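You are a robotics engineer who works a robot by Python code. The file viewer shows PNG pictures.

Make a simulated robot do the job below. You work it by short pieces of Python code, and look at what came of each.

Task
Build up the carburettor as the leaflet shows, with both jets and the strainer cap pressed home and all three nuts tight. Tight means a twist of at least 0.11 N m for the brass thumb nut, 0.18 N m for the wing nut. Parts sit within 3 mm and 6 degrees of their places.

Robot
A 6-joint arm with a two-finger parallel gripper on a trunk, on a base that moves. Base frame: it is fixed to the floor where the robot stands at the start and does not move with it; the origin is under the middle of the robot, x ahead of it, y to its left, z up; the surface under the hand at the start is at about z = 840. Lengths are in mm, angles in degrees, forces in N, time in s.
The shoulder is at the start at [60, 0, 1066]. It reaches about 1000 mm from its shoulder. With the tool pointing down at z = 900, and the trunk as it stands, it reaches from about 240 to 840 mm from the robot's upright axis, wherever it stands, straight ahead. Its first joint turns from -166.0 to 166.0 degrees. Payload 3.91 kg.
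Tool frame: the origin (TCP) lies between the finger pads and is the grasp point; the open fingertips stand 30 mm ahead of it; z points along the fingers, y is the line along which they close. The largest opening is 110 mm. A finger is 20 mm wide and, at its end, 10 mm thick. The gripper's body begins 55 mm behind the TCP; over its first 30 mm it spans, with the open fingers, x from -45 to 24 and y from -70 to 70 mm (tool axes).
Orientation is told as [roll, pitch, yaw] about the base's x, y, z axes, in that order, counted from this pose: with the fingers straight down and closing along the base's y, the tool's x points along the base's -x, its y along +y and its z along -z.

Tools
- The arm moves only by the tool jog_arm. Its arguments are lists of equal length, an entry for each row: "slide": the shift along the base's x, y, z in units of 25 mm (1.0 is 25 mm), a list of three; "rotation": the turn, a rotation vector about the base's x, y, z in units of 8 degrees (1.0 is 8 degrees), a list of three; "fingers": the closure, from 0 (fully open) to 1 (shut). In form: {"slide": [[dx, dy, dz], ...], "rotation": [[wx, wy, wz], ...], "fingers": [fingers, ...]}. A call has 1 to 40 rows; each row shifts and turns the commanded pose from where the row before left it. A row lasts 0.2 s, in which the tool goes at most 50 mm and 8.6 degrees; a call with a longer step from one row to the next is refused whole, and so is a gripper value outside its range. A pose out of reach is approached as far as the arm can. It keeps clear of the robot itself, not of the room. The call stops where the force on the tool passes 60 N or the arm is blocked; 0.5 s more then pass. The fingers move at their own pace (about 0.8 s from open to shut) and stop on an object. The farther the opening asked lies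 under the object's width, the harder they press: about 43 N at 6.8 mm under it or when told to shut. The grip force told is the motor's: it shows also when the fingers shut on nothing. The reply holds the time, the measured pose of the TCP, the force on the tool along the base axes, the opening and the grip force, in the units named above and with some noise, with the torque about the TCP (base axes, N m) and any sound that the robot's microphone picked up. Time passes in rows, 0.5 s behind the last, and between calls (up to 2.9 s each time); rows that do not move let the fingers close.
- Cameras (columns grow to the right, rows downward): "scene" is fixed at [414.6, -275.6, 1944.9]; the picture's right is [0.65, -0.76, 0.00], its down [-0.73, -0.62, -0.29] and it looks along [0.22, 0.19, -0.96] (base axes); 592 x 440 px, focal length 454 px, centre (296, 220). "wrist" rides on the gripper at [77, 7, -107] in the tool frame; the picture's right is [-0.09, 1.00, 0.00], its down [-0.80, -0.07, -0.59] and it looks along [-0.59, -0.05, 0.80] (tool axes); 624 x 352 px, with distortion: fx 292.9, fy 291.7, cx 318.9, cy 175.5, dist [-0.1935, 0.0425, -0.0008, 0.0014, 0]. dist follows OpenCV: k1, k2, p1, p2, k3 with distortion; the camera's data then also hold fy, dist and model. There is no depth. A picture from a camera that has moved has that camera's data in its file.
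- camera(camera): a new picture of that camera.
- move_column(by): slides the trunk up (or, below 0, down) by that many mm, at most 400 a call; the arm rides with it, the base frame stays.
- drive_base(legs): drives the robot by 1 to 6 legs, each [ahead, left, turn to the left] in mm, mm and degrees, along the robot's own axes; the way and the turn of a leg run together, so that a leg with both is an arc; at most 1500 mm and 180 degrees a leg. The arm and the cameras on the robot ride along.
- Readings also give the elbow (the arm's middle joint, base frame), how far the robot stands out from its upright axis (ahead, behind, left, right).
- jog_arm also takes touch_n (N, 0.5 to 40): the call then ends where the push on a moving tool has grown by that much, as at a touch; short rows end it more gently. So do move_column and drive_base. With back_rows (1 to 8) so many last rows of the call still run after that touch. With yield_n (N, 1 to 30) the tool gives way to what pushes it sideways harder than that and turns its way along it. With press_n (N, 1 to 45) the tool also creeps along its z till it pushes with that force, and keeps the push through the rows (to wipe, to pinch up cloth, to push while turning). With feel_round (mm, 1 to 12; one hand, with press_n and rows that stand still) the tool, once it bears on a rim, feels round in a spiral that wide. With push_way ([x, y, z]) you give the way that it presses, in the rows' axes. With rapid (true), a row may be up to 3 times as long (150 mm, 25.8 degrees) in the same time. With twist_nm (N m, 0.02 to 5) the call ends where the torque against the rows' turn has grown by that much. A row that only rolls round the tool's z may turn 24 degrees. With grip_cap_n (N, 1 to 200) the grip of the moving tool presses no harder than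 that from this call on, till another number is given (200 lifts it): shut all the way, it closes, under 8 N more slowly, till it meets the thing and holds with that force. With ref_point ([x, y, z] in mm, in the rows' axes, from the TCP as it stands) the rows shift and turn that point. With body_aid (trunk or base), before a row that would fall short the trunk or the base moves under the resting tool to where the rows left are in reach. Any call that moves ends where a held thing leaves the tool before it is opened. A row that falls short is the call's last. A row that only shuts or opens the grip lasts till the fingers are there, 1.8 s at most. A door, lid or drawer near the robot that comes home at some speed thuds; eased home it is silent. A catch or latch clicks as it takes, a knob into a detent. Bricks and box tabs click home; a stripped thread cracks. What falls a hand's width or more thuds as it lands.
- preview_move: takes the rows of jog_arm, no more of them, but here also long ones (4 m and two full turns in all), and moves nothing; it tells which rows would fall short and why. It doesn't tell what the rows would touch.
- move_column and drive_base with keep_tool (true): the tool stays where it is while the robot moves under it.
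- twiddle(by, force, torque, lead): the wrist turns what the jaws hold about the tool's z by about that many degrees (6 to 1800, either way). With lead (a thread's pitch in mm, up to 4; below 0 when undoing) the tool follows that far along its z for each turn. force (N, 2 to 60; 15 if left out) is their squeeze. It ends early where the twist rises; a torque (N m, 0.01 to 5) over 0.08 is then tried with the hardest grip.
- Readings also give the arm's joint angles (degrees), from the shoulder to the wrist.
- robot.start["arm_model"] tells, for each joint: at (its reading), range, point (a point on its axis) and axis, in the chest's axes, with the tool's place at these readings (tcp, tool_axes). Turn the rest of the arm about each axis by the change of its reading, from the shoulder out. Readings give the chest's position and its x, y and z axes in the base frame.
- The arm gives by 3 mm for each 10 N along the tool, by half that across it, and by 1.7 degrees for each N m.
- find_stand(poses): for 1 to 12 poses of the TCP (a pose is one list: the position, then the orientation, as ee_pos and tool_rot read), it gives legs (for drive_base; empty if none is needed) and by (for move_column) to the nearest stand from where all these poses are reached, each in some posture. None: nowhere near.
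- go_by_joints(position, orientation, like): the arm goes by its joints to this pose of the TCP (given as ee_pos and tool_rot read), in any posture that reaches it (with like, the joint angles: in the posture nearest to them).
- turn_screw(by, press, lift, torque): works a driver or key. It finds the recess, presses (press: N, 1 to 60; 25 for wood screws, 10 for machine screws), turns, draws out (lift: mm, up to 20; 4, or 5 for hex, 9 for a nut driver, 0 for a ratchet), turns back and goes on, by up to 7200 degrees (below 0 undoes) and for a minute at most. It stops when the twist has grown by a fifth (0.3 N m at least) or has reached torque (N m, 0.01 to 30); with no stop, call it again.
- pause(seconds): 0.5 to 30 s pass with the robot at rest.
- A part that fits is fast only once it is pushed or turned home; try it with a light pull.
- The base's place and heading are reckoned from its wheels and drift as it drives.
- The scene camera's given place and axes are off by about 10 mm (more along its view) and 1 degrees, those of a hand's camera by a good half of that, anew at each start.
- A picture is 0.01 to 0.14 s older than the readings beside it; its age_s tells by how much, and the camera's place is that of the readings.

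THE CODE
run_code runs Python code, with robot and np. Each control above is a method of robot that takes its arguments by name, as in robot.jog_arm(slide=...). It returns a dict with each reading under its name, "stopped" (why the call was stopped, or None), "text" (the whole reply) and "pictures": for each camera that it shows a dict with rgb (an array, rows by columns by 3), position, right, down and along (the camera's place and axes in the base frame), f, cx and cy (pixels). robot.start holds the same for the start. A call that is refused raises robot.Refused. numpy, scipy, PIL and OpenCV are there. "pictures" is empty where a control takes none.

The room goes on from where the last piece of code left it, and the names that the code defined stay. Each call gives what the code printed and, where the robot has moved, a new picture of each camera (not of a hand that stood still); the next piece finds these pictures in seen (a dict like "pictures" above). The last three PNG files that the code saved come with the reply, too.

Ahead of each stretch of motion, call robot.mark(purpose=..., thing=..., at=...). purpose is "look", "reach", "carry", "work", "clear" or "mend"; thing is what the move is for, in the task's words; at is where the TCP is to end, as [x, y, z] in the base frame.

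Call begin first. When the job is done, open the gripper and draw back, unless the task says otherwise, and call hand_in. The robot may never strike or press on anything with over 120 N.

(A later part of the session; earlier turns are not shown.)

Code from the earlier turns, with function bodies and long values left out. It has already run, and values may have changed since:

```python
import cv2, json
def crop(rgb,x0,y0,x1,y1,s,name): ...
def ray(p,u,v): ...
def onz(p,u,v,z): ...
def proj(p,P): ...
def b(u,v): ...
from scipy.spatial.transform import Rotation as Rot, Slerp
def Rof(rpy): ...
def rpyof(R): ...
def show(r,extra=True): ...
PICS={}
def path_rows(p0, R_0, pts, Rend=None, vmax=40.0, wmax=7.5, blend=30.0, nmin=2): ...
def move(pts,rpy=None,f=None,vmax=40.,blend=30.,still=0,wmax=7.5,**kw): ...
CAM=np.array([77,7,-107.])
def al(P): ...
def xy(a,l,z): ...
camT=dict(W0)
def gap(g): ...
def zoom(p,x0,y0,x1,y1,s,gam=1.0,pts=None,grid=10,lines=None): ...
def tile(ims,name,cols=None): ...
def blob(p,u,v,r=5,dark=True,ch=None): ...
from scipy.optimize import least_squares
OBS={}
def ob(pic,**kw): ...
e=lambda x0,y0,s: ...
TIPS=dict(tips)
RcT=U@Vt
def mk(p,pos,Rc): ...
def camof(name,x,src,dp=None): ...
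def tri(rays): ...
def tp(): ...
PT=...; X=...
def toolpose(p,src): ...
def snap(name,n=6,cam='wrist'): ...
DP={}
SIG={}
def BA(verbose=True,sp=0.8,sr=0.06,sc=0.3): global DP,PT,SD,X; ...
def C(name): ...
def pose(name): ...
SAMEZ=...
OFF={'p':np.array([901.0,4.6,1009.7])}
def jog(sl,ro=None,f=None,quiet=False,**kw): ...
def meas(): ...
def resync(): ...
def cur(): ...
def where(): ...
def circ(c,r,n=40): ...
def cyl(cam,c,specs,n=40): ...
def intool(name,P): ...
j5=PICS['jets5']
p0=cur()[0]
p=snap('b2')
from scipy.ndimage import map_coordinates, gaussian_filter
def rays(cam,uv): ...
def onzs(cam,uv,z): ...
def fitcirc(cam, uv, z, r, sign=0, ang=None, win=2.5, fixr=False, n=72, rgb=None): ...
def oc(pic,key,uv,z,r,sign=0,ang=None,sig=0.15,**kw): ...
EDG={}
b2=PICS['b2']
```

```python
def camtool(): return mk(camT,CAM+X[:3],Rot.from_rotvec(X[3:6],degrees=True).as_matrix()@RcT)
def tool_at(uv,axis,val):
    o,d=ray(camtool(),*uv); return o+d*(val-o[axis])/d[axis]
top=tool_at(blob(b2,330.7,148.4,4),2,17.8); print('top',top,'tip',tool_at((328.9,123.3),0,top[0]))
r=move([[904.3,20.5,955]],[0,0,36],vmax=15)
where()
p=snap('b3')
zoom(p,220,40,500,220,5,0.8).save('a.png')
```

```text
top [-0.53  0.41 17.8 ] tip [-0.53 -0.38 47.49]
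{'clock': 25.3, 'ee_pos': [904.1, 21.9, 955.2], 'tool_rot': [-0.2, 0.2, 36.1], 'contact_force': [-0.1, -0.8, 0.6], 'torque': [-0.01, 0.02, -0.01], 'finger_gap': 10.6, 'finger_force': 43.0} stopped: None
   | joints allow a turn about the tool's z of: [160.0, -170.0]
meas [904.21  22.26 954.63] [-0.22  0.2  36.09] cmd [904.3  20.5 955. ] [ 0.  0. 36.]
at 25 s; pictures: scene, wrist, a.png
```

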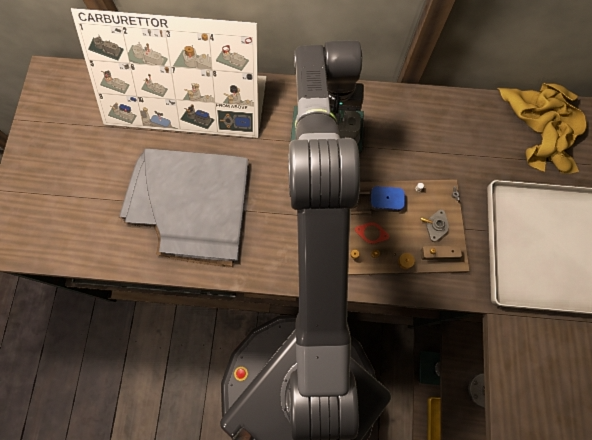

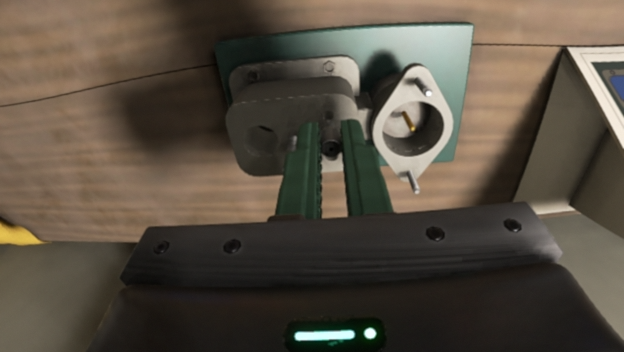

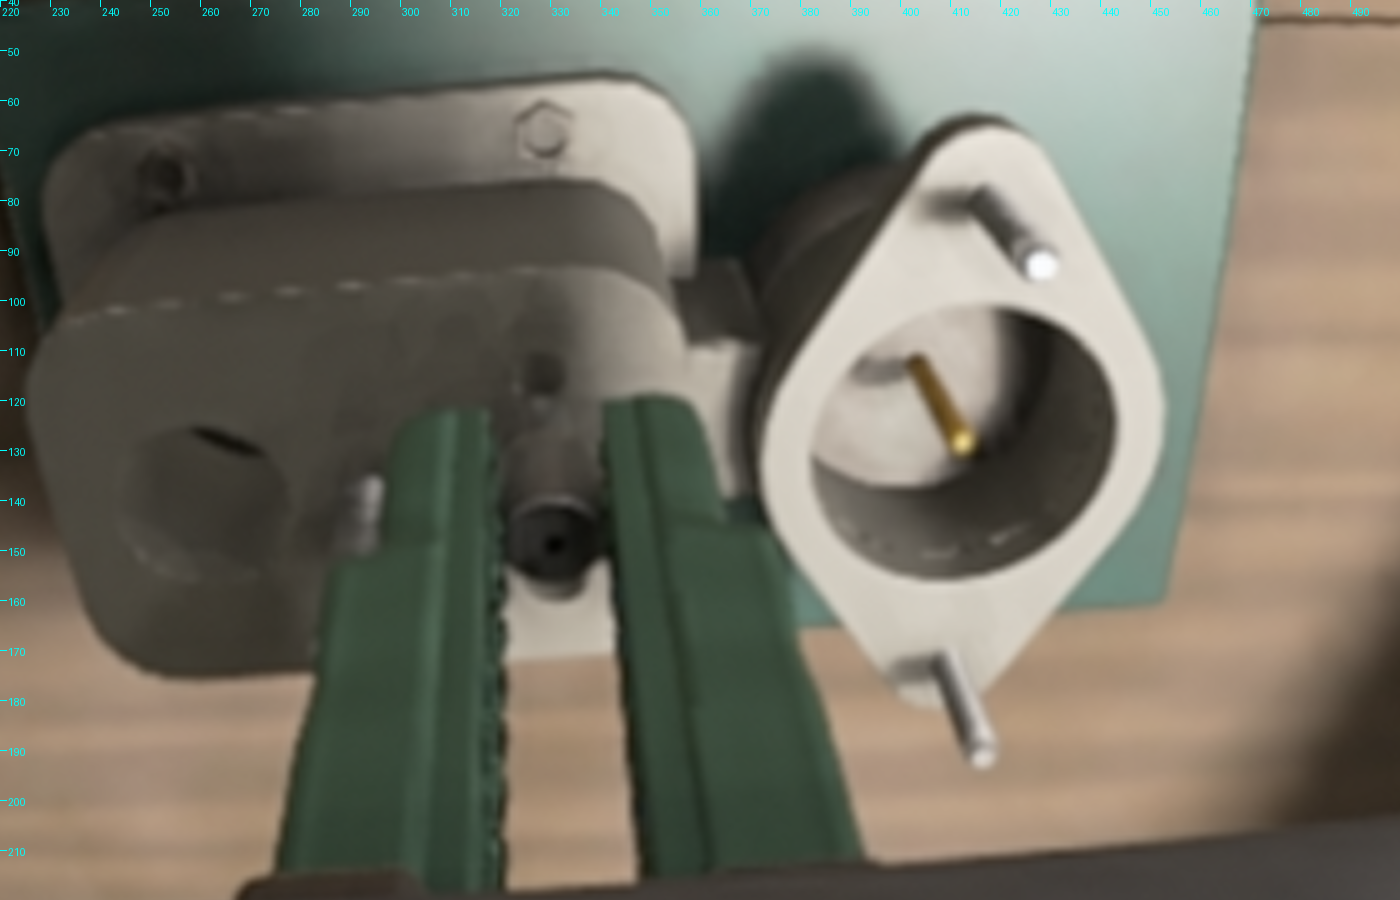

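```python
b3=PICS['b3']
oc('b3','holeS',(328.4,114.7),896,3,1,ang=[(320,220)],sig=.25); oc('b3','bowl',(412.5,128),896,20,1); oc('b3','bore',(261,141),896,12,0,ang=[(200,120)],sig=.5)
ob('b3',studN=blob(b3,428.3,92.7,5,False),studF=(416.4,190.6),pin=(412.3,128.2),boltL=(328.7,66),plateTL=(452.8,160.5),plateBL=(472.3,25))
del OBS[('b3','plateBL')]
BA()
for k in ('holeS','holeB','bore','bowl','pin','studN','studF','plateTL'): print(k,PT[k],SD[k],al(PT[k]))
print(intool('b3',PT['holeS']), pose('b3')[0])
a=b3['rgb']; zoom(np.clip((a-30)*4,0,255),305,100,355,165,14,1,lines=EDG['b3']).save('a.png')
```

```text
b3 holeS [328.69 114.83] r 2.92 [904.36  21.81 896.  ]
b3 bowl [412.99 129.94] r 20.35 [884.62  74.41 896.  ]
b3 bore [260.44 141.98] r 12.4 [944.2   -7.11 896.  ]
cost 53.5 mount [-0.7  -4.84 -3.51  0.38  0.43  0.6 ] sd [0.68 0.58 0.6  0.19 0.24 0.11] scene [ 5.36 -0.94  7.55 -0.25  0.78  0.51 -0.6 ]
  tray1 {'plateBR': [1.7, -0.1]}
  jets1 {'tBR': [0.9, -0.0]}
  b2 {'plateBR': [0.0, 0.8]}
  tips {1: [-1.1, -0.4], 11: [1.0, -0.2]}
   jets1 dp [ 0.2   0.51 -0.11 -0.05  0.    0.  ] pose-cmd [ 900.65    4.79 1009.21] 0
   jets2 dp [ 0.24 -0.59 -0.21 -0.02  0.    0.04] pose-cmd [ 901.07    4.86 1009.82] 0
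   jets3 dp [-1.03 -0.2  -0.4   0.06  0.01 -0.05] pose-cmd [ 901.65    4.46 1010.29] 0
   jets5 dp [ 0.78 -0.06  0.42 -0.01  0.01 -0.02] pose-cmd [ 900.87    4.69 1010.11] 0
   b2 dp [-0.14 -0.02 -0.29 -0.01 -0.01  0.01] pose-cmd [ 901.27    5.98 1010.02] 0
   b3 dp [-0.11  0.01  0.42  0.02  0.    0.01] pose-cmd [ 901.3     6.26 1010.15] 0
holeS [904.45  21.6  896.29] [1.12 0.94 2.98] [ 746.15 -511.59  896.29]
holeB [928.74  39.01 896.3 ] [1.42 1.17 2.99] [ 776.03 -511.68  896.3 ]
bore [943.52  -6.91 896.32] [1.65 0.66 2.98] [ 761.15 -557.56  896.32]
bowl [884.84  75.37 894.83] [1.12 2.15 3.93] [ 761.7  -456.5   894.83]
pin [886.94  80.07 884.1 ] [1.18 2.18 4.02] [ 766.15 -453.92  884.1 ]
studN [857.75  57.42 913.92] [0.63 1.42 2.76] [ 729.23 -455.21  913.92]
studF [913.9   97.44 913.91] [1.32 1.99 2.75] [ 798.17 -455.6   913.91]
plateTL [901.4  157.21 844.36] [1.08 1.34 1.71] [ 823.   -399.82  844.36]
[-0.09 -0.54 58.76] [904.1   22.26 955.05]
at 25 s; pictures: a.png
```

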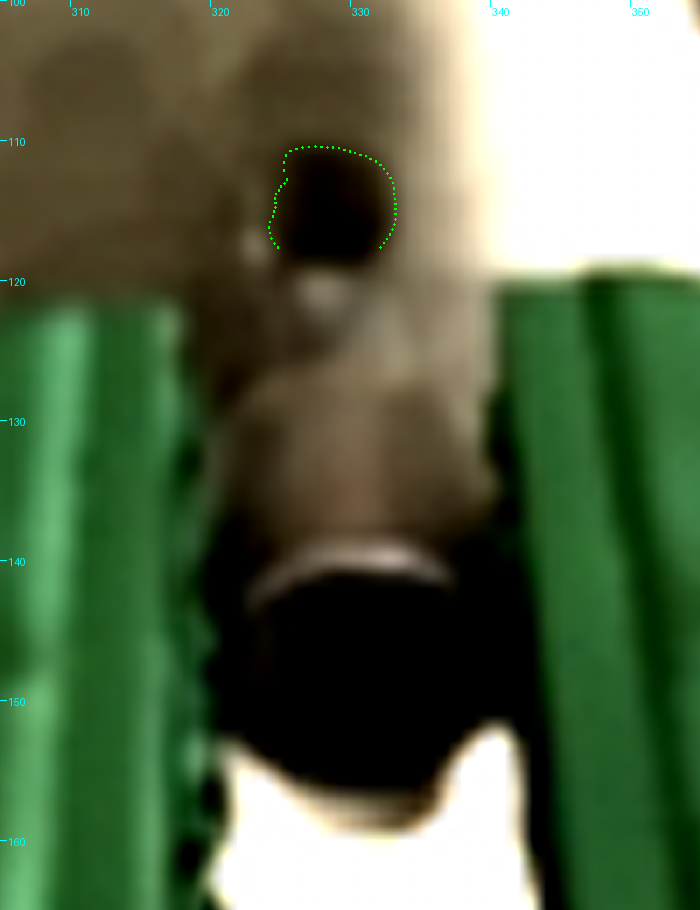

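```python
robot.mark(purpose='carry',thing='steel jet',at=[904.5,21.6,928])
rows=[[0.2,0.1,-3],[0.1,0,-3],[0,0,-2.5]]+[[0,0,-1.5]]*16
r=jog(rows,touch_n=4)
where()
p=snap('b4'); zoom(p,280,80,400,180,8,0.6).save('a.png')
```

```text
{'clock': 29.3, 'ee_pos': [905.5, 22.3, 927.8], 'tool_rot': [-0.2, 0.2, 36.1], 'contact_force': [-0.4, 0.4, -0.1], 'torque': [0.01, -0.03, -0.01], 'finger_gap': 10.6, 'finger_force': 43.2} stopped: stopped in row 18: the force on the tool changed by as much as was asked; the commanded pose now lies on the row's line, as far along as the tool got
   | joints allow a turn about the tool's z of: [160.0, -170.0]
   | stopped in row 18: the force on the tool changed by as much as was asked; the commanded pose now lies on the row's line, as far along as the tool got
meas [905.48  21.5  927.17] [-0.2   0.21 36.07] cmd [905.48  21.5  927.17] [-0.2   0.21 36.07]
at 29 s; pictures: scene, wrist, a.png
```

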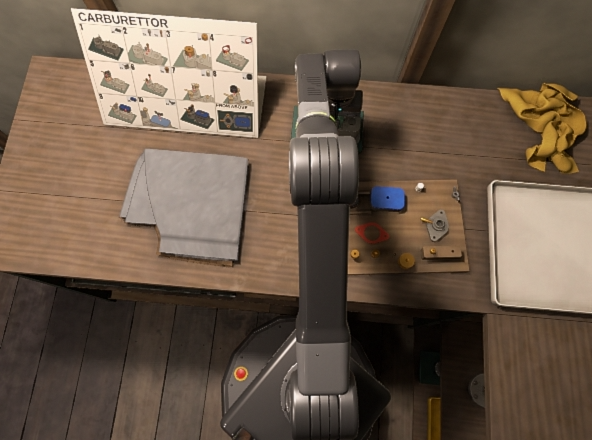

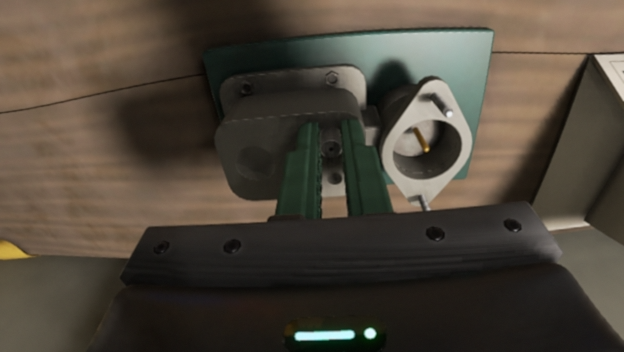

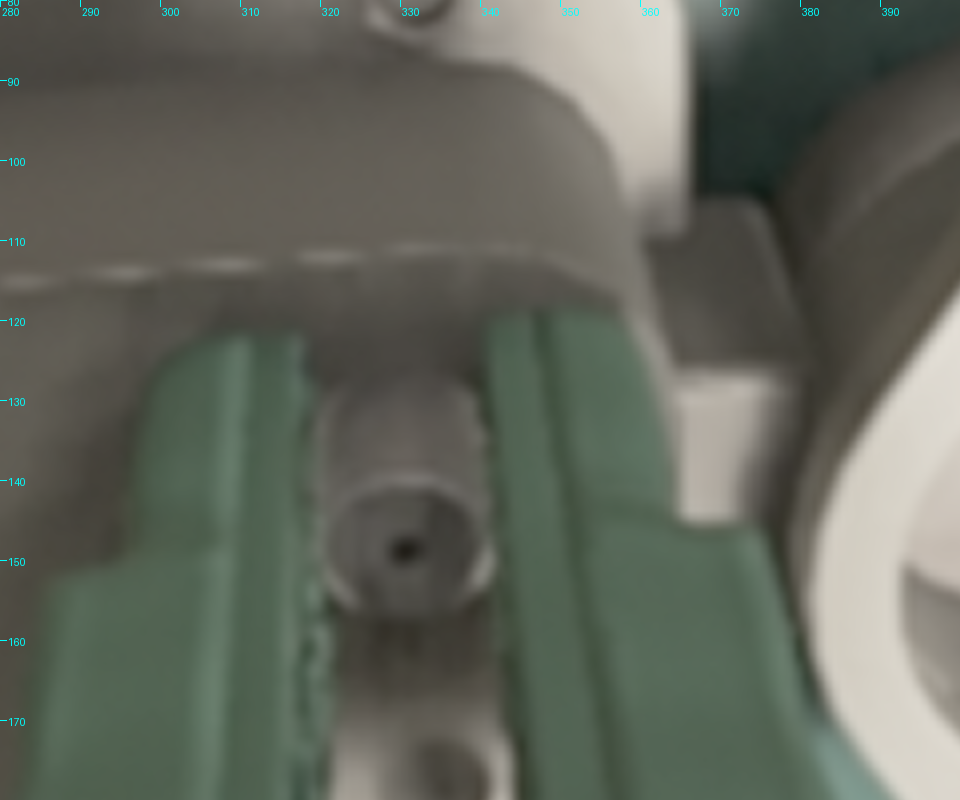

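```python
robot.mark(purpose='work',thing='steel jet',at=[905,21.5,925])
r=jog(np.zeros((8,3)),press_n=25)
where()
p=snap('b5'); print(blob(p,330.7,148.4,4),blob(PICS['b4'],330.7,148.4,4))
tile([zoom(PICS[n],290,80,380,180,8,0.6) for n in('b4','b5')],'a.png')
```

```text
{'clock': 31.3, 'ee_pos': [905.1, 22.1, 927.7], 'tool_rot': [0.1, 0.1, 36.1], 'contact_force': [-1.0, -2.8, 25.3], 'torque': [-0.02, 0.24, -0.02], 'finger_gap': 10.6, 'finger_force': 42.6} stopped: None
   | mean force: [-1.22, -2.38, 20.8]
   | joints allow a turn about the tool's z of: [160.0, -170.0]
meas [905.16  21.74 927.1 ] [-0.    0.06 36.12] cmd [905.16  21.74 927.1 ] [-0.    0.06 36.12]
[331.32 148.64] [331.4  148.62]
at 31 s; pictures: scene, wrist, a.png
```

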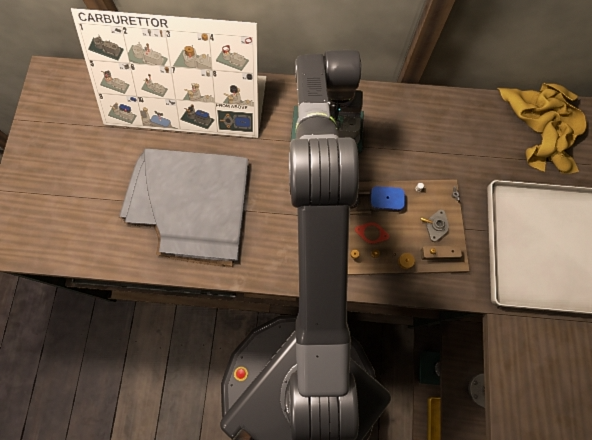

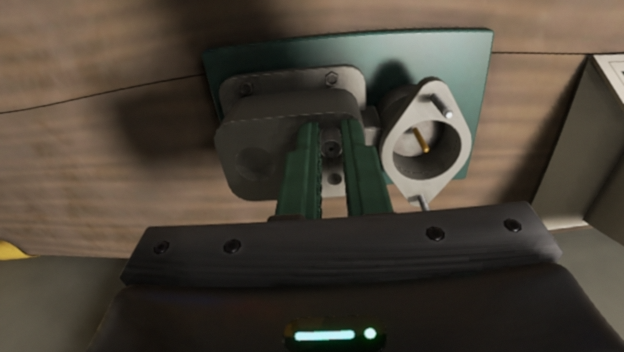

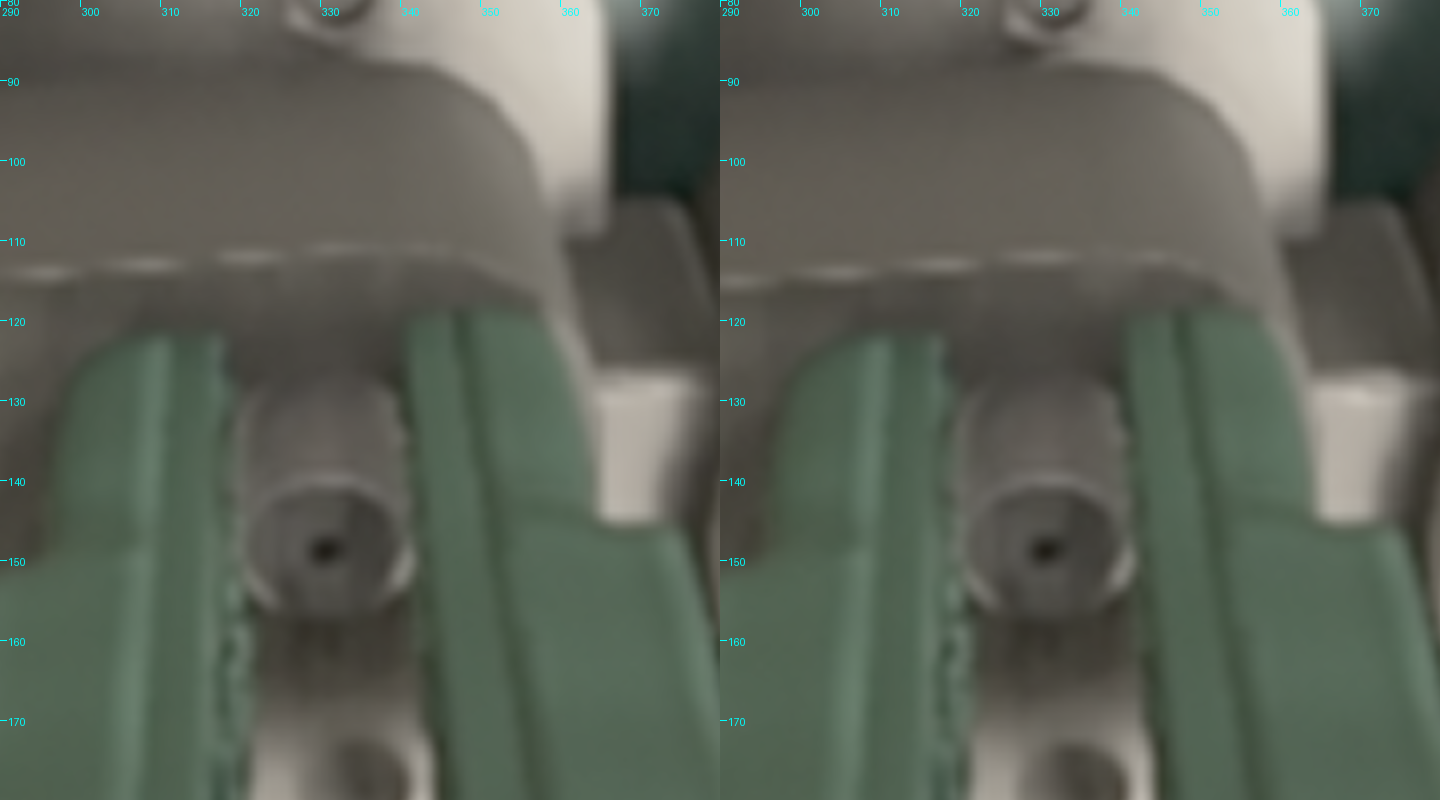

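```python
r=jog([[0,0,3],[0,0,2.5],[0,0,1.5],[0,0,0],[0,0,0],[0,0,0]])
fz=r['contact_force'][2]
print(r['text'])
```

```text
{'clock': 32.6, 'ee_pos': [905.1, 22.1, 927.7], 'tool_rot': [-0.1, 0.0, 36.2], 'contact_force': [-1.2, -2.7, 12.2], 'torque': [0.07, 0.07, 0.04], 'finger_gap': 10.6, 'finger_force': 42.7} stopped: None
   | mean force: [-1.35, -2.18, 12.19]
   | joints allow a turn about the tool's z of: [160.0, -170.0]
clock: 32.6
ee_pos: [905.1, 22.1, 927.7]
tool_rot: [-0.1, 0.0, 36.2]
contact_force: [-1.2, -2.7, 12.2]
mean force: [-1.35, -2.18, 12.19]
torque: [0.07, 0.07, 0.04]
finger_gap: 10.6
finger_force: 42.7
joint angles: [-42.0, 59.4, 0.0, 55.0, 0.0, 65.6, 6.0]
elbow: [634.7, -138.4, 1327.4]
joints allow a turn about the tool's z of: [160.0, -170.0]
trunk travel left (down, up): [-481.0, 59.0]
robot x, y, heading: [317.0, -367.7, 0.1]
stands out: [641.0, 280.0, 493.0, 280.0]
chest position: [317.1, -368.1, 1065.8]
chest axes: [[1.0, 0.0027, -0.0004], [-0.0027, 1.0, -0.0008], [0.0004, 0.0008, 1.0]]
at 33 s; pictures: scene, wrist
```

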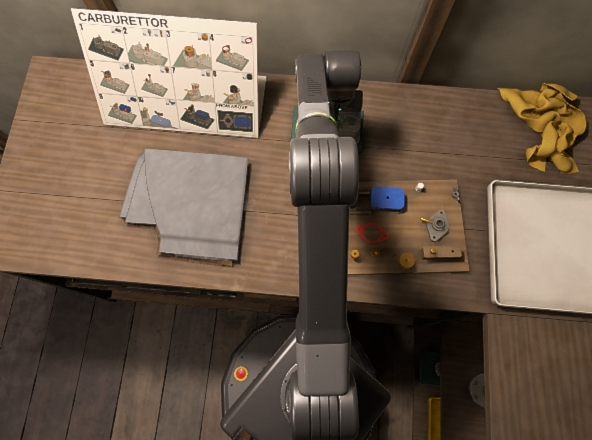

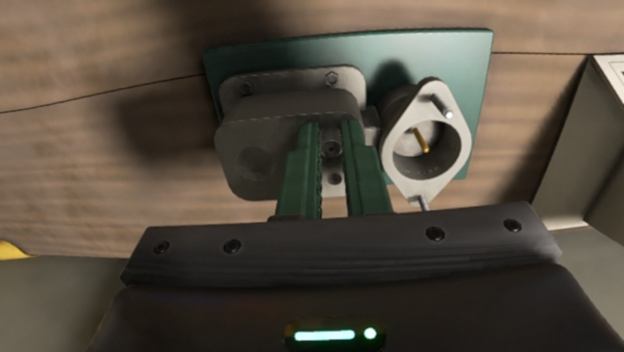

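```python
r=jog([[0,0,3],[0,0,3],[0,0,1.8],[0,0,0],[0,0,0],[0,0,0],[0,0,0]])
where()
```

```text
{'clock': 34.1, 'ee_pos': [906.1, 22.3, 931.0], 'tool_rot': [-0.1, 0.2, 36.1], 'contact_force': [0.6, -0.1, 0.8], 'torque': [0.0, 0.03, 0.02], 'finger_gap': 10.6, 'finger_force': 43.6} stopped: None
   | mean force: [0.09, 0.27, 0.04]
   | joints allow a turn about the tool's z of: [160.0, -170.0]
meas [905.15  21.43 930.49] [-0.2   0.19 36.01] cmd [905.16  21.74 941.9 ] [-0.    0.06 36.12]
at 34 s; pictures: scene, wrist
```

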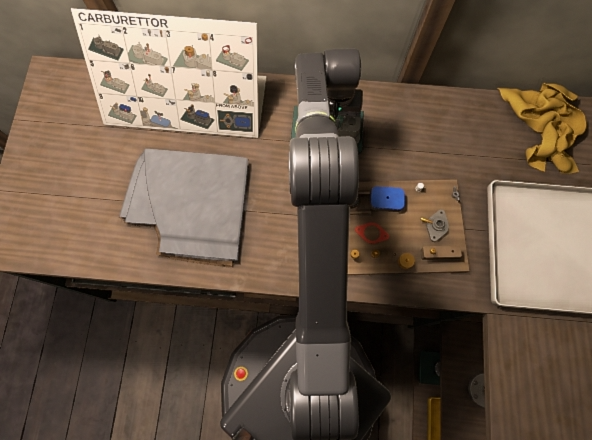

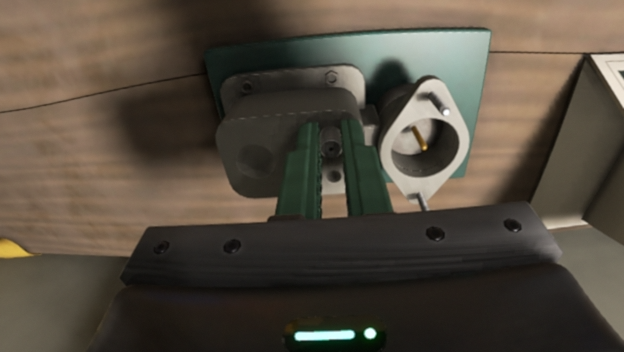

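```python
resync()
robot.mark(purpose='mend',thing='steel jet',at=[905.2,21.6,930])
r=jog([[0,0,0]],f=gap(17),quiet=True)
p=snap('b6')
r=jog([[0,0,0]],f=1)
p=snap('b7')
print([blob(PICS[n],331,146,4) for n in('b6','b7')])
r=move([cur()[0]+[0,0,17]],vmax=8)
p=snap('b8')
tile([zoom(PICS[n],295,90,370,170,7,0.6) for n in('b6','b7','b8')],'a.png')
```

```text
{'clock': 35.5, 'ee_pos': [906.1, 22.6, 930.9], 'tool_rot': [-0.1, 0.1, 36.1], 'contact_force': [0.0, -0.8, 0.1], 'torque': [-0.02, -0.02, 0.03], 'finger_gap': 10.4, 'finger_force': 42.7} stopped: None
   | mean force: [0.14, -0.26, 0.15]
   | joints allow a turn about the tool's z of: [160.0, -170.0]
[array([330.71, 147.28]), array([330.84, 147.12])]
{'clock': 36.6, 'ee_pos': [904.6, 23.4, 946.6], 'tool_rot': [-0.1, 0.1, 36.1], 'contact_force': [0.6, 0.4, -0.2], 'torque': [-0.01, -0.01, -0.02], 'finger_gap': 10.4, 'finger_force': 42.6} stopped: None
   | joints allow a turn about the tool's z of: [160.0, -170.0]
at 37 s; pictures: scene, wrist, a.png
```

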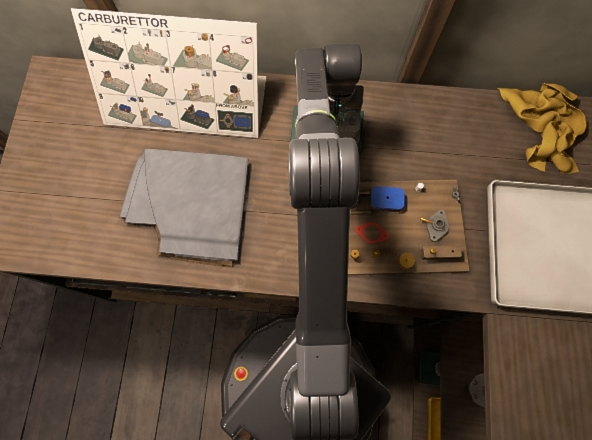

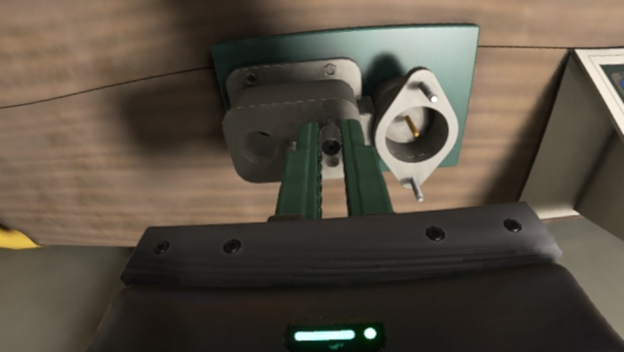

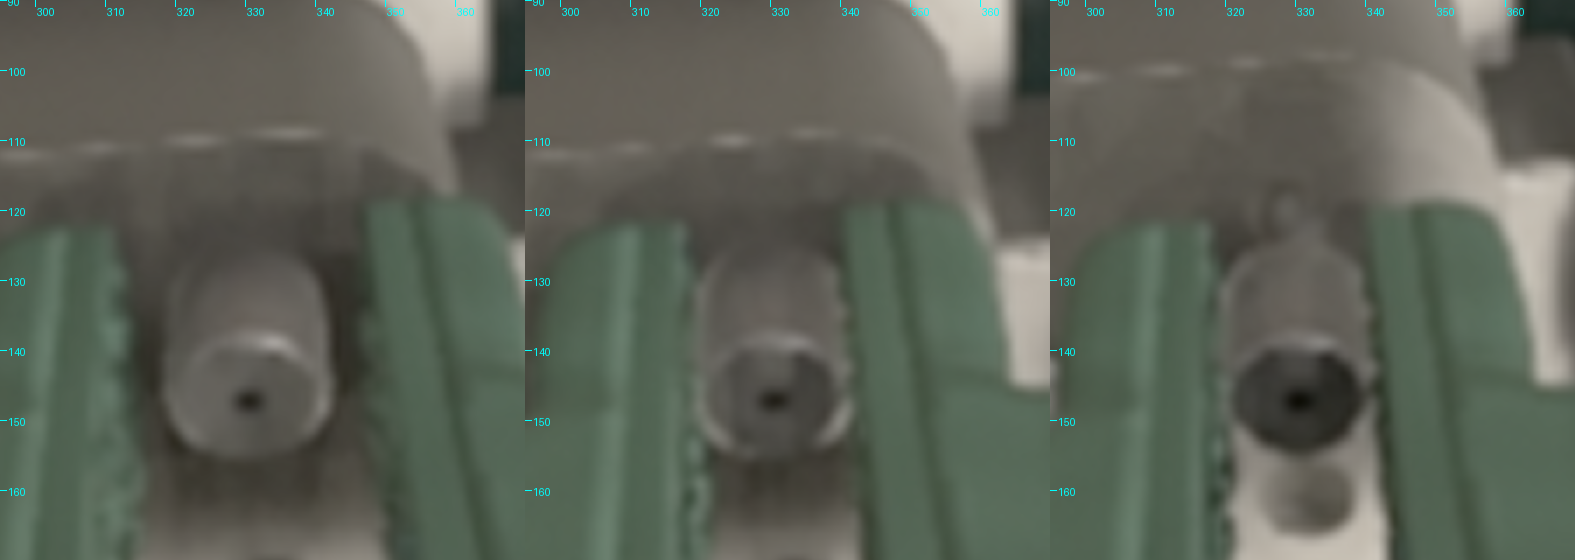

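```python
robot.mark(purpose='work',thing='steel jet',at=[905.2,21.6,928.5])
r=jog([[0,0,-2]]+[[0,0,-3]]*4+[[0,0,-1.0]]*8,touch_n=3)
where(); p=snap('b9')
r=jog(np.zeros((8,3)),press_n=25)
where(); p=snap('b10')
print([blob(PICS[n],331,146,4) for n in('b8','b9','b10')])
r=jog([[0,0,3],[0,0,3],[0,0,2],[0,0,0],[0,0,0],[0,0,0]])
```

```text
{'clock': 39.3, 'ee_pos': [904.8, 20.1, 929.6], 'tool_rot': [-0.1, 0.2, 36.1], 'contact_force': [-0.3, -0.1, -1.0], 'torque': [0.01, 0.04, -0.02], 'finger_gap': 10.4, 'finger_force': 43.0} stopped: stopped in row 11: the force on the tool changed by as much as was asked; the commanded pose now lies on the row's line, as far along as the tool got
   | joints allow a turn about the tool's z of: [160.0, -170.0]
   | heard: snap
   | stopped in row 11: the force on the tool changed by as much as was asked; the commanded pose now lies on the row's line, as far along as the tool got
meas [904.68  20.62 929.07] [-0.13  0.17 36.06] cmd [904.68  20.62 929.07] [-0.13  0.17 36.06]
{'clock': 41.1, 'ee_pos': [905.6, 21.5, 927.4], 'tool_rot': [-0.2, -0.4, 36.2], 'contact_force': [-0.9, -1.1, 24.6], 'torque': [-0.01, 0.04, 0.02], 'finger_gap': 10.4, 'finger_force': 42.3} stopped: None
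   | mean force: [-0.59, -0.48, 20.11]
   | joints allow a turn about the tool's z of: [160.0, -170.0]
meas [904.92  21.84 927.68] [-0.23 -0.39 36.13] cmd [904.92  21.84 927.68] [-0.23 -0.39 36.13]
[array([331.08, 147.18]), array([330.88, 147.09]), array([330.87, 148.07])]
{'clock': 42.4, 'ee_pos': [905.7, 21.5, 927.4], 'tool_rot': [-0.1, -0.2, 36.2], 'contact_force': [0.8, 1.4, 9.8], 'torque': [0.09, -0.1, -0.02], 'finger_gap': 10.4, 'finger_force': 43.1} stopped: None
   | mean force: [1.44, 1.39, 8.95]
   | joints allow a turn about the tool's z of: [160.0, -170.0]
at 42 s; pictures: scene, wrist
```

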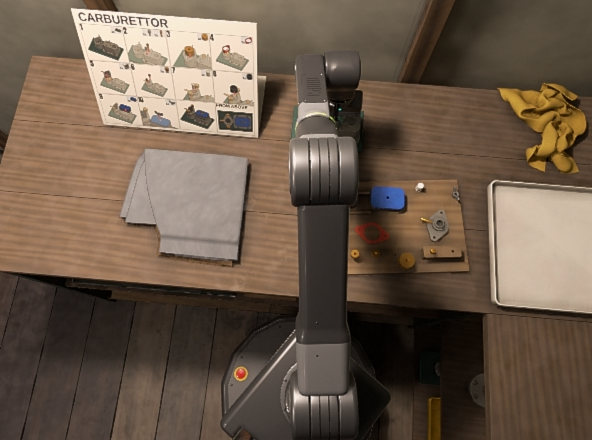

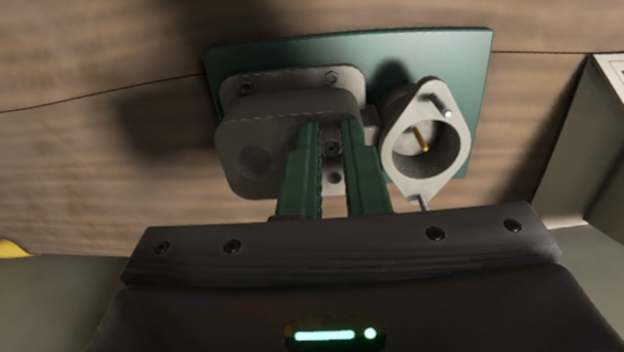

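```python
r=jog([[0,0,2],[0,0,1.3],[0,0,0],[0,0,0],[0,0,0]])
def mf(r): return np.array(r.get('mean force',r['contact_force']),float)
for i in range(3):
    if mf(r)[2]<-1.5: break
    r=jog([[0,0,float(np.clip((mf(r)[2]+2.5)/3,0.5,1.5))],[0,0,0],[0,0,0],[0,0,0]])
where()
```

```text
{'clock': 43.5, 'ee_pos': [905.7, 21.5, 927.4], 'tool_rot': [-0.1, -0.2, 36.2], 'contact_force': [2.9, 2.3, 2.3], 'torque': [0.08, -0.09, -0.03], 'finger_gap': 10.4, 'finger_force': 42.3} stopped: None
   | mean force: [2.23, 2.57, 2.91]
   | joints allow a turn about the tool's z of: [160.0, -170.0]
{'clock': 44.4, 'ee_pos': [905.7, 21.5, 927.3], 'tool_rot': [0.0, -0.2, 36.2], 'contact_force': [3.1, 2.6, -4.3], 'torque': [0.15, -0.15, -0.02], 'finger_gap': 10.4, 'finger_force': 42.7} stopped: None
   | mean force: [3.21, 2.23, -3.38]
   | joints allow a turn about the tool's z of: [160.0, -170.0]
meas [904.91  21.52 926.89] [-0.07 -0.19 36.12] cmd [904.92  21.84 940.48] [-0.23 -0.39 36.13]
at 44 s; pictures: scene, wrist
```

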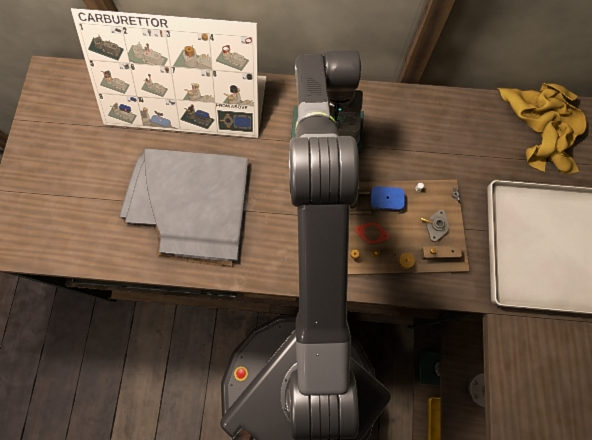

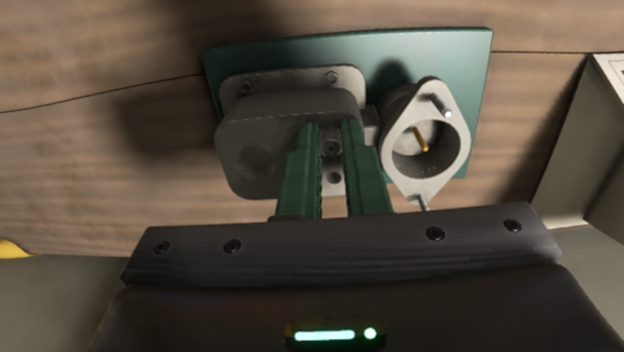

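```python
resync()
robot.mark(purpose='clear',thing='steel jet',at=[905,21,965])
r=jog([[0,0,0]],f=gap(19),quiet=True)
r=move([[905,21.5,965]],[0,0,36],vmax=20,quiet=True)
p=snap('b11'); where(); resync()
robot.mark(purpose='reach',thing='brass jet',at=[805.3,-366.4,911.5])
r=move([[897,-10,975],[805.3,-366.4,965],[805.3,-366.4,935]],[0,0,36],f=gap(24),blend=40)
where()
p=snap('jb1')
tile([zoom(PICS['b11'],220,40,500,200,5,0.7),zoom(p,220,40,500,200,5,0.7)],'a.png',1)
```

```text
meas [905.63  21.61 967.8 ] [-0.19  0.31 36.02] cmd [905.   21.5 965. ] [ 0.  0. 36.]
{'clock': 50.3, 'ee_pos': [806.8, -364.8, 935.7], 'tool_rot': [0.1, 0.1, 36.1], 'contact_force': [0.7, -0.1, -0.2], 'torque': [0.01, 0.04, -0.03], 'finger_gap': 24.4, 'finger_force': 0.0} stopped: None
   | joints allow a turn about the tool's z of: [200.0, -140.0]
meas [ 806.83 -365.35  934.67] [ 0.09  0.14 36.04] cmd [ 805.3 -366.4  935. ] [ 0.  0. 36.]
at 50 s; pictures: scene, wrist, a.png
```

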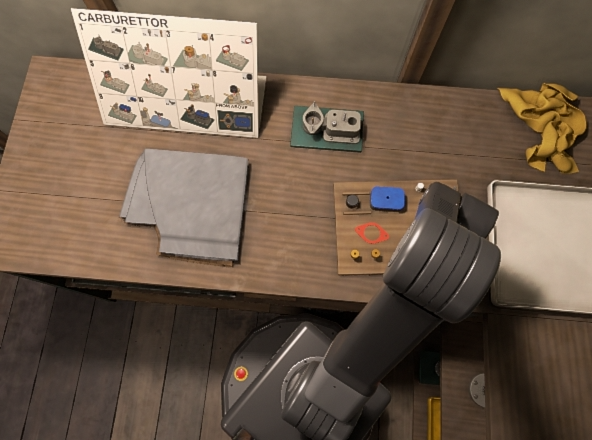

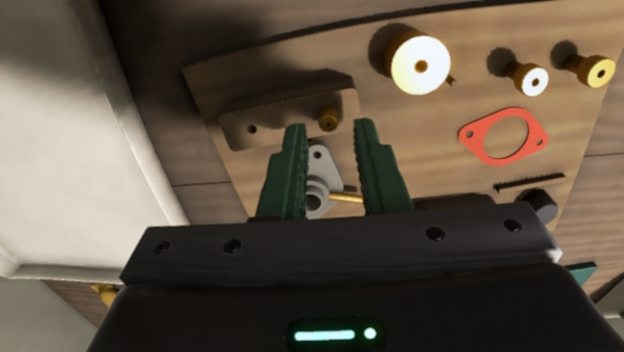

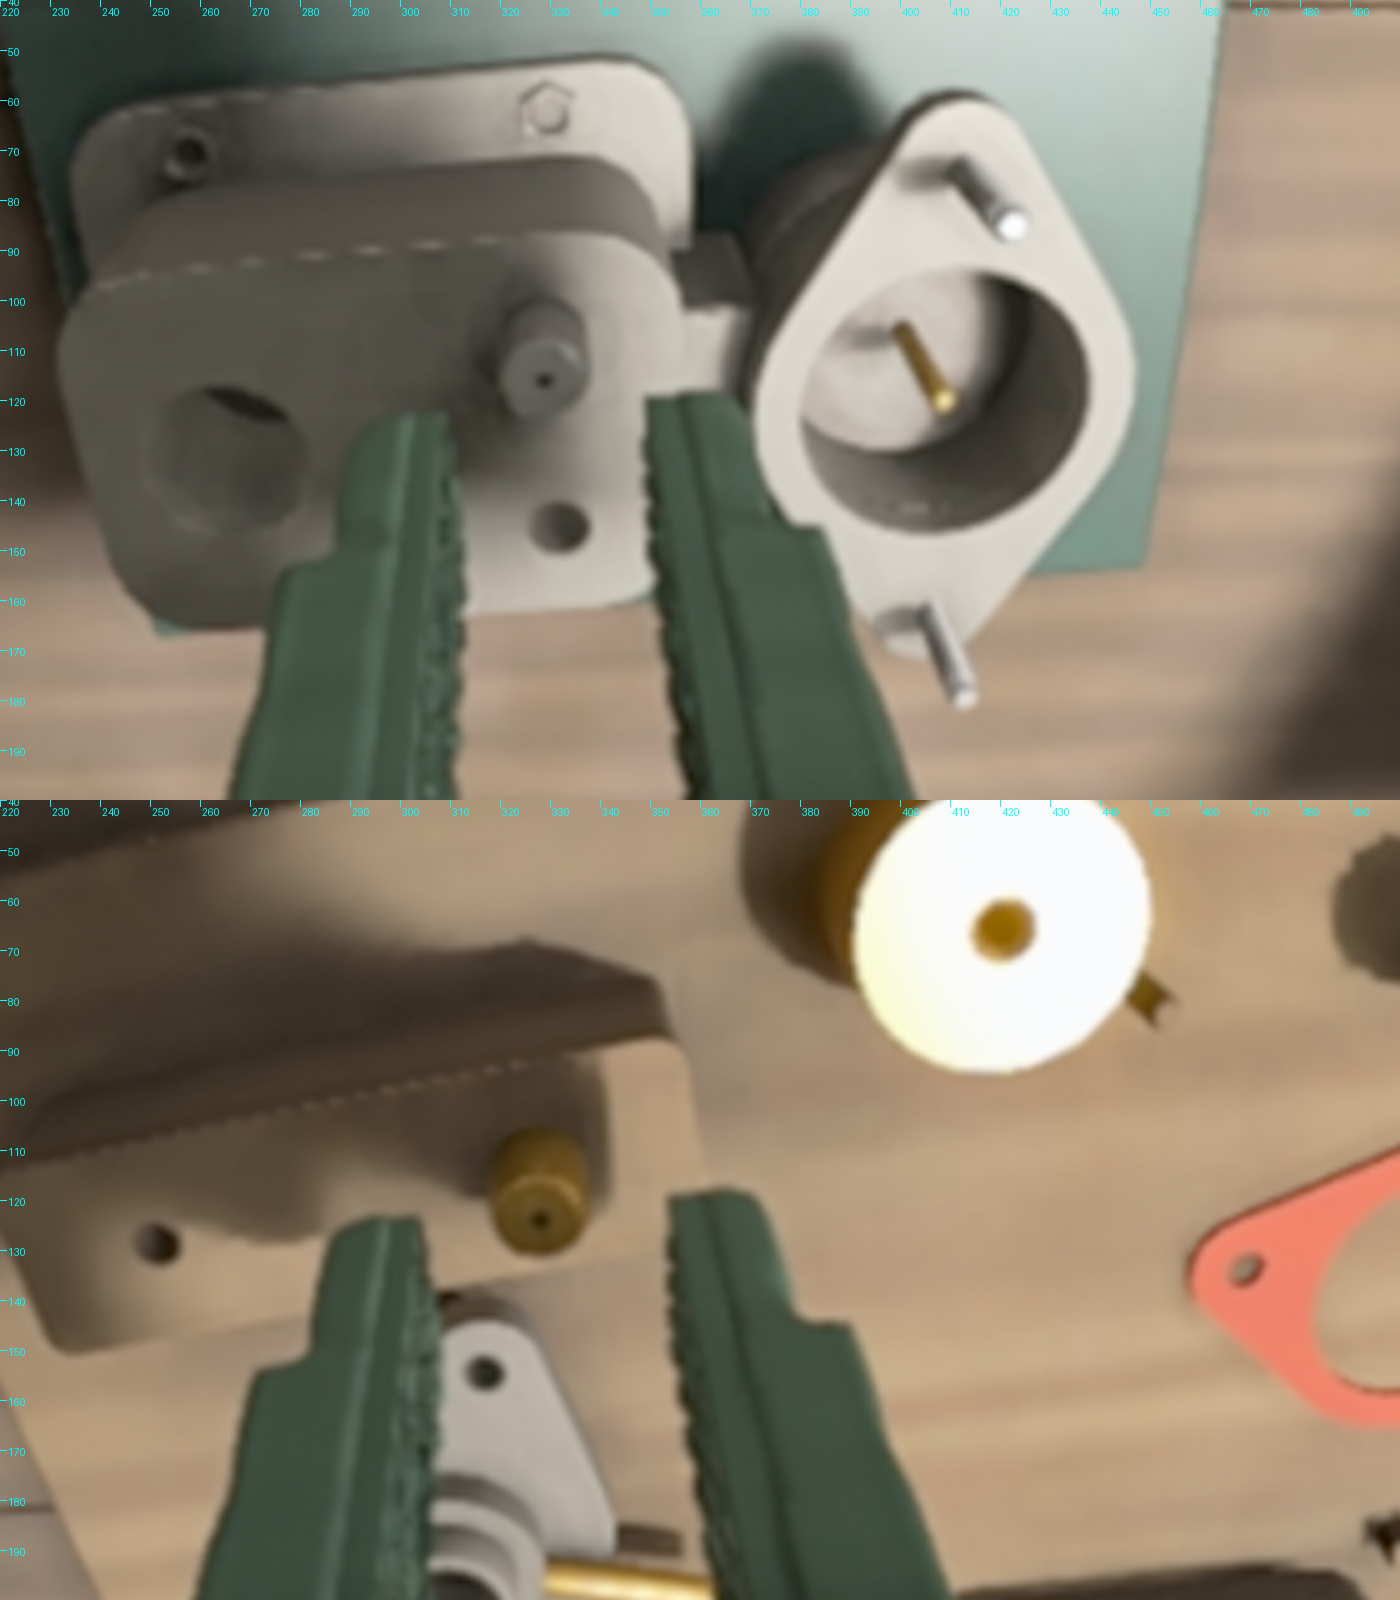

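```python
import inspect
def BA(verbose=True,sp=0.8,sr=0.06,sc=0.3,last=4):
    global X,PT,DP,SD
    src='avg'
    names=sorted({k for _,k in OBS if sum(1 for _,kk in OBS if kk==k)>1})
    pics=[a for a in PICS if any(aa==a and k in names for aa,k in OBS)]
    x0=X.copy(); cams={a:camof(a,x0,src,DP.get(a)) for a in pics}
    P0=[PT[k] if k in PT else tri([ray(cams[a],*v) for (a,kk),v in OBS.items() if kk==k]) for k in names]
    nP=3*len(names); wp=[a for a in pics if a!='scene']
    TP0={a:toolpose(PICS[a],src) for a in wp}
    KS={a:[k for (aa,k) in OBS if aa==a and k in names] for a in pics}
    IX={a:[names.index(k) for k in KS[a]] for a in pics}
    OB={a:np.array([OBS[(a,k)] for k in KS[a]]) for a in pics}
    SG={a:np.array([SIG.get((a,k),SIG.get(k,0.3 if a!='scene' else 0.4)) for k in KS[a]])[:,None] for a in pics}
    k1,k2,p1,p2,_=camT['dist']
    def pj(Q):
        x_,y_=Q[:,0]/Q[:,2],Q[:,1]/Q[:,2]; r2=x_*x_+y_*y_; g=1+k1*r2+k2*r2*r2
        return np.stack([camT['cx']+camT['f']*(x_*g+2*p1*x_*y_+p2*(r2+2*x_*x_)),camT['cy']+camT['fy']*(y_*g+p1*(r2+2*y_*y_)+2*p2*x_*y_)],1)
    def res(x,det=False):
        PA=x[13:13+nP].reshape(-1,3); P=dict(zip(names,PA)); DA=x[13+nP:].reshape(-1,6); D=dict(zip(wp,DA)); out=[]; dd={}
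        Rm=Rot.from_rotvec(x[3:6],degrees=True).as_matrix()@RcT; RD=dict(zip(wp,Rot.from_rotvec(DA[:,3:],degrees=True).as_matrix()))
        PO={a:TP0[a][0]+D[a][:3] for a in wp}
        for a in pics:
            if a=='scene': E=proj(camof(a,x,src),PA[IX[a]])-OB[a]
            else:
                Rt=RD[a]@TP0[a][1]; E=pj((PA[IX[a]]-PO[a]-Rt@(CAM+x[:3]))@(Rt@Rm))-OB[a]
            out.append((E/SG[a]).ravel())
            if det: dd[a]=dict(zip(KS[a],E))
        TP=np.array(list(TIPS),float); TP[:,0]*=(1+x[12]/10); TP[:,1]+=np.sign(TP[:,1])*0.5
        E=pj((TP-CAM-x[:3])@Rm)-np.array(list(TIPS.values())); out.append(E.ravel()/0.7); dd['tips']=dict(enumerate(E))
        out+=[x[:3]/4,x[3:6]/0.5,x[6:9]/15,x[9:12]/1.2,x[12:13]/0.5,(DA[:,:3]/sp).ravel(),(DA[:,3:]/sr).ravel()]
        for a,b_ in zip(wp,wp[1:]):
            if PICS[a]['seg']==PICS[b_]['seg'] and not PICS[a].get('contact') and not PICS[b_].get('contact'):
                dc=PICS[b_]['cmd']-PICS[a]['cmd']
                out.append((PO[b_]-PO[a]-dc)/(sc+0.004*np.linalg.norm(dc)))
        for grp,s_ in SAMEZ:
            g=[P[k][2] for k in grp if k in P]
            if len(g)>1: out.append((np.array(g)-np.mean(g))/s_)
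        for f in EXTRA: out.append(np.atleast_1d(f(P,PO)))
        return dd if det else np.concatenate(out)
    s=least_squares(res,np.r_[x0,np.ravel(P0),np.ravel([DP.get(a,np.zeros(6)) for a in wp])],loss='soft_l1',f_scale=2,max_nfev=15)
    x=s.x; PT=dict(zip(names,x[13:13+nP].reshape(-1,3))); X=x[:13]; DP=dict(zip(wp,x[13+nP:].reshape(-1,6)))
    sd=np.sqrt(np.diag(np.linalg.inv(s.jac.T@s.jac))); SD=dict(zip(names,sd[13:13+nP].reshape(-1,3)))
    print('cost',round(s.cost,1),'mount',x[:6],'sd',sd[:6],'scene',x[6:13])
    if verbose:
        for a,d in res(x,True).items():
            o={k:np.round(v,1).tolist() for k,v in d.items() if np.abs(v).max()>0.9}
            if o: print(' ',a,o)
        for a in wp[-last:]: print('  ',a,'dp',DP[a],'pose',TP0[a][0]+DP[a][:3])
def pr(*ks):
    for k in ks:
        if k in PT: print(k,PT[k],SD[k],al(PT[k])[:2])
def auto(pic,keys,r=5):
    # blob features at predicted places
    for k in keys:
        dark,ch,rr={'gL':(True,0,5),'gR':(True,0,6),'studN':(False,None,5),'flo':(True,None,9),'jetB':(True,None,4),'jetS2':(True,None,4),'pin':(False,None,4),'nut1':(True,None,6),'nut2':(True,None,6),'cover':(True,None,8)}.get(k,(True,None,6))
        u=proj(C(pic),PT[k])[0]; v=blob(PICS[pic],*u,rr,dark,ch); OBS[(pic,k)]=v; print(pic,k,v,'pred diff',v-u)
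def sync(pic):
    T,Rt=pose(pic); OFF['p']=T-PICS[pic]['cmd']
for n in('b4','b5','b9','b10'): PICS[n]['contact']=True
b5=PICS['b5']; b11=PICS['b11']; jb1=PICS['jb1']
oc('b5','bowl',proj(C('b5'),PT['bowl'])[0],895,20.3,1); oc('b5','holeB',proj(C('b5'),PT['holeB'])[0],896,4.2,1,sig=.25); auto('b5',['studN'])
oc('b11','bowl',(409,120),895,20.3,1); oc('b11','holeB',(332,145.3),896,4.2,1); auto('b11',['studN']); ob('b11',studF=(412.8,179),pin=(408.7,119.8),boltL=(329.3,62),plateTL=(448.7,153.3),plateTR=(251.3,167.3),jetS2=blob(b11,329,116,4))
ob('b6',jetS2=blob(PICS['b6'],331,147,4)); del OBS[('b6','jetS2')]
auto('jb1',['jetB','flo','nut2','gL','gR']); ob('jb1',nut1=blob(jb1,600,73,6),blockS=blob(jb1,251.5,128.7,7),lidN=blob(jb1,317,154.5,6))
oc('jb1','blockS',(251.5,128.7),878,2.9,1); oc('jets5','blockS',(329,112),878,2.9,1)
SIG.update(gL=0.5,gR=0.5,lidN=.4,lidF=.4)
EXTRA=[lambda P,PO:(P['holeS'][2]-(PO['b5'][2]-30))/0.4,
       lambda P,PO:((P['studN']+P['studF'])/2-P['bowl'])[:2]/0.3]
BA()
pr('holeS','holeB','bore','bowl','pin','studN','studF','jetB','blockS','flo','nut1','nut2','gL','gR','lidN','lidF','tBR','tTL')
print(intool('jb1',PT['jetB']))
```

```text
b5 bowl [426.86 151.56] r 20.45 [885.2   75.68 895.  ]
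b5 holeB [334.11 178.85] r 4.35 [929.06  39.35 896.  ]
b5 studN [449.04 114.98] pred diff [0.44 1.99]
b11 bowl [409.25 121.48] r 20.47 [885.89  75.02 895.  ]
b11 holeB [331.86 145.61] r 4.33 [929.86  38.88 896.  ]
b11 studN [422.94  85.43] pred diff [-1.44  1.09]
jb1 jetB [328.02 124.12] pred diff [-1.41  1.35]
jb1 flo [420.77  65.98] pred diff [-1.44  1.14]
jb1 nut2 [535.03  81.93] pred diff [-1.24  0.84]
jb1 gL [539.28 142.05] pred diff [-0.88  0.58]
jb1 gR [469.37 134.03] pred diff [-1.08  0.62]
jb1 blockS [251.45 128.9 ] r 2.97 [ 839.37 -403.75  878.  ]
jets5 blockS [328.78 112.21] r 2.99 [ 838.47 -403.62  878.  ]
cost 55.4 mount [-0.25 -4.69 -3.56  0.43  0.3   0.63] sd [0.63 0.54 0.57 0.18 0.23 0.1 ] scene [ 5.23 -2.39  6.35 -0.17  0.73  0.5  -0.57]
  tray1 {'plateBR': [1.9, -0.1]}
  jets1 {'tBR': [0.9, -0.0]}
  tips {1: [-0.9, -0.4], 11: [1.0, -0.2]}
   b3 dp [0.25 0.05 0.43 0.02 0.01 0.  ] pose [904.46  22.3  955.06]
   b5 dp [ 0.01 -0.32  0.15 -0.   -0.02  0.01] pose [905.16  21.41 927.25]
   b11 dp [-0.71  0.24  0.    0.01  0.01  0.  ] pose [904.92  21.85 967.8 ]
   jb1 dp [-0.8   0.2  -0.03  0.01 -0.   -0.02] pose [ 806.03 -365.15  934.64]
holeS [904.56  21.41 897.1 ] [0.49 0.43 0.69] [ 746.12 -511.81]
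holeB [928.77  38.8  897.04] [0.57 0.48 0.76] [ 775.93 -511.87]
bore [943.54  -7.02 897.09] [0.63 0.45 0.75] [ 761.1  -557.67]
bowl [885.01  74.95 895.82] [0.62 0.95 1.59] [ 761.59 -456.95]
pin [886.75  78.94 886.26] [1.08 2.06 3.82] [ 765.33 -454.73]
studN [857.65  55.45 918.02] [0.48 0.82 1.46] [ 727.99 -456.75]
studF [912.45  94.54 918.  ] [0.82 1.14 1.45] [ 795.3  -457.12]
jetB [ 805.31 -366.62  891.82] [0.48 0.58 1.15] [ 438.63 -768.44]
blockS [ 838.7  -403.62  877.92] [0.75 0.49 1.54] [ 444.07 -817.98]
flo [ 751.2  -334.1   872.11] [0.48 0.69 1.2 ] [ 413.77 -710.41]
nut1 [ 680.91 -229.89  878.75] [0.69 1.21 1.4 ] [ 417.73 -584.77]
nut2 [ 714.5  -266.74  878.49] [0.56 1.01 1.28] [ 423.42 -634.31]
gL [ 740.65 -197.05  852.75] [0.6  1.21 1.25] [ 485.39 -593.09]
gR [ 770.94 -258.2   852.76] [0.54 0.95 1.25] [ 474.19 -660.4 ]
lidN [ 844.82 -351.48  858.69] [0.87 0.78 1.75] [ 479.54 -779.27]
lidF [ 908.74 -327.14  857.71] [0.72 0.59 1.08] [ 545.61 -796.92]
tBR [ 835.23 -466.08  849.85] [0.82 0.59 1.9 ] [ 404.72 -866.6 ]
tTL [797.37 -70.35 849.89] [0.79 1.53 1.78] [ 605.51 -523.51]
[ 1.35 -0.84 42.82]
at 50 s; pictures: none, as the robot has not moved
```

```python
sync('jb1')
tgt=np.array([805.3,-366.6,891.8+20.8])
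r=move([tgt],[0,0,36],vmax=10,quiet=True)
p=snap('jb2')
r=jog([[0,0,0]],f=1)
p=snap('jb3'); p['contact']=True
robot.mark(purpose='carry',thing='brass jet',at=[928.8,38.8,931])
r=move([cur()[0]+[0,0,40]],vmax=10)
p=snap('jb4')
tile([zoom(PICS[n],295,90,370,170,7,0.6) for n in('jb2','jb3','jb4')],'a.png')
```

```text
{'clock': 52.1, 'ee_pos': [804.7, -366.1, 912.0], 'tool_rot': [0.2, 0.1, 36.1], 'contact_force': [-0.4, 0.5, -0.3], 'torque': [0.0, -0.01, 0.03], 'finger_gap': 10.3, 'finger_force': 42.8} stopped: None
   | mean force: [-0.1, 0.04, 0.05]
   | joints allow a turn about the tool's z of: [200.0, -140.0]
{'clock': 53.9, 'ee_pos': [804.1, -366.9, 951.7], 'tool_rot': [0.2, 0.1, 36.1], 'contact_force': [-0.9, 0.1, -0.1], 'torque': [0.01, -0.02, 0.0], 'finger_gap': 10.3, 'finger_force': 43.0} stopped: None
   | joints allow a turn about the tool's z of: [200.0, -140.0]
at 54 s; pictures: scene, wrist, a.png
```

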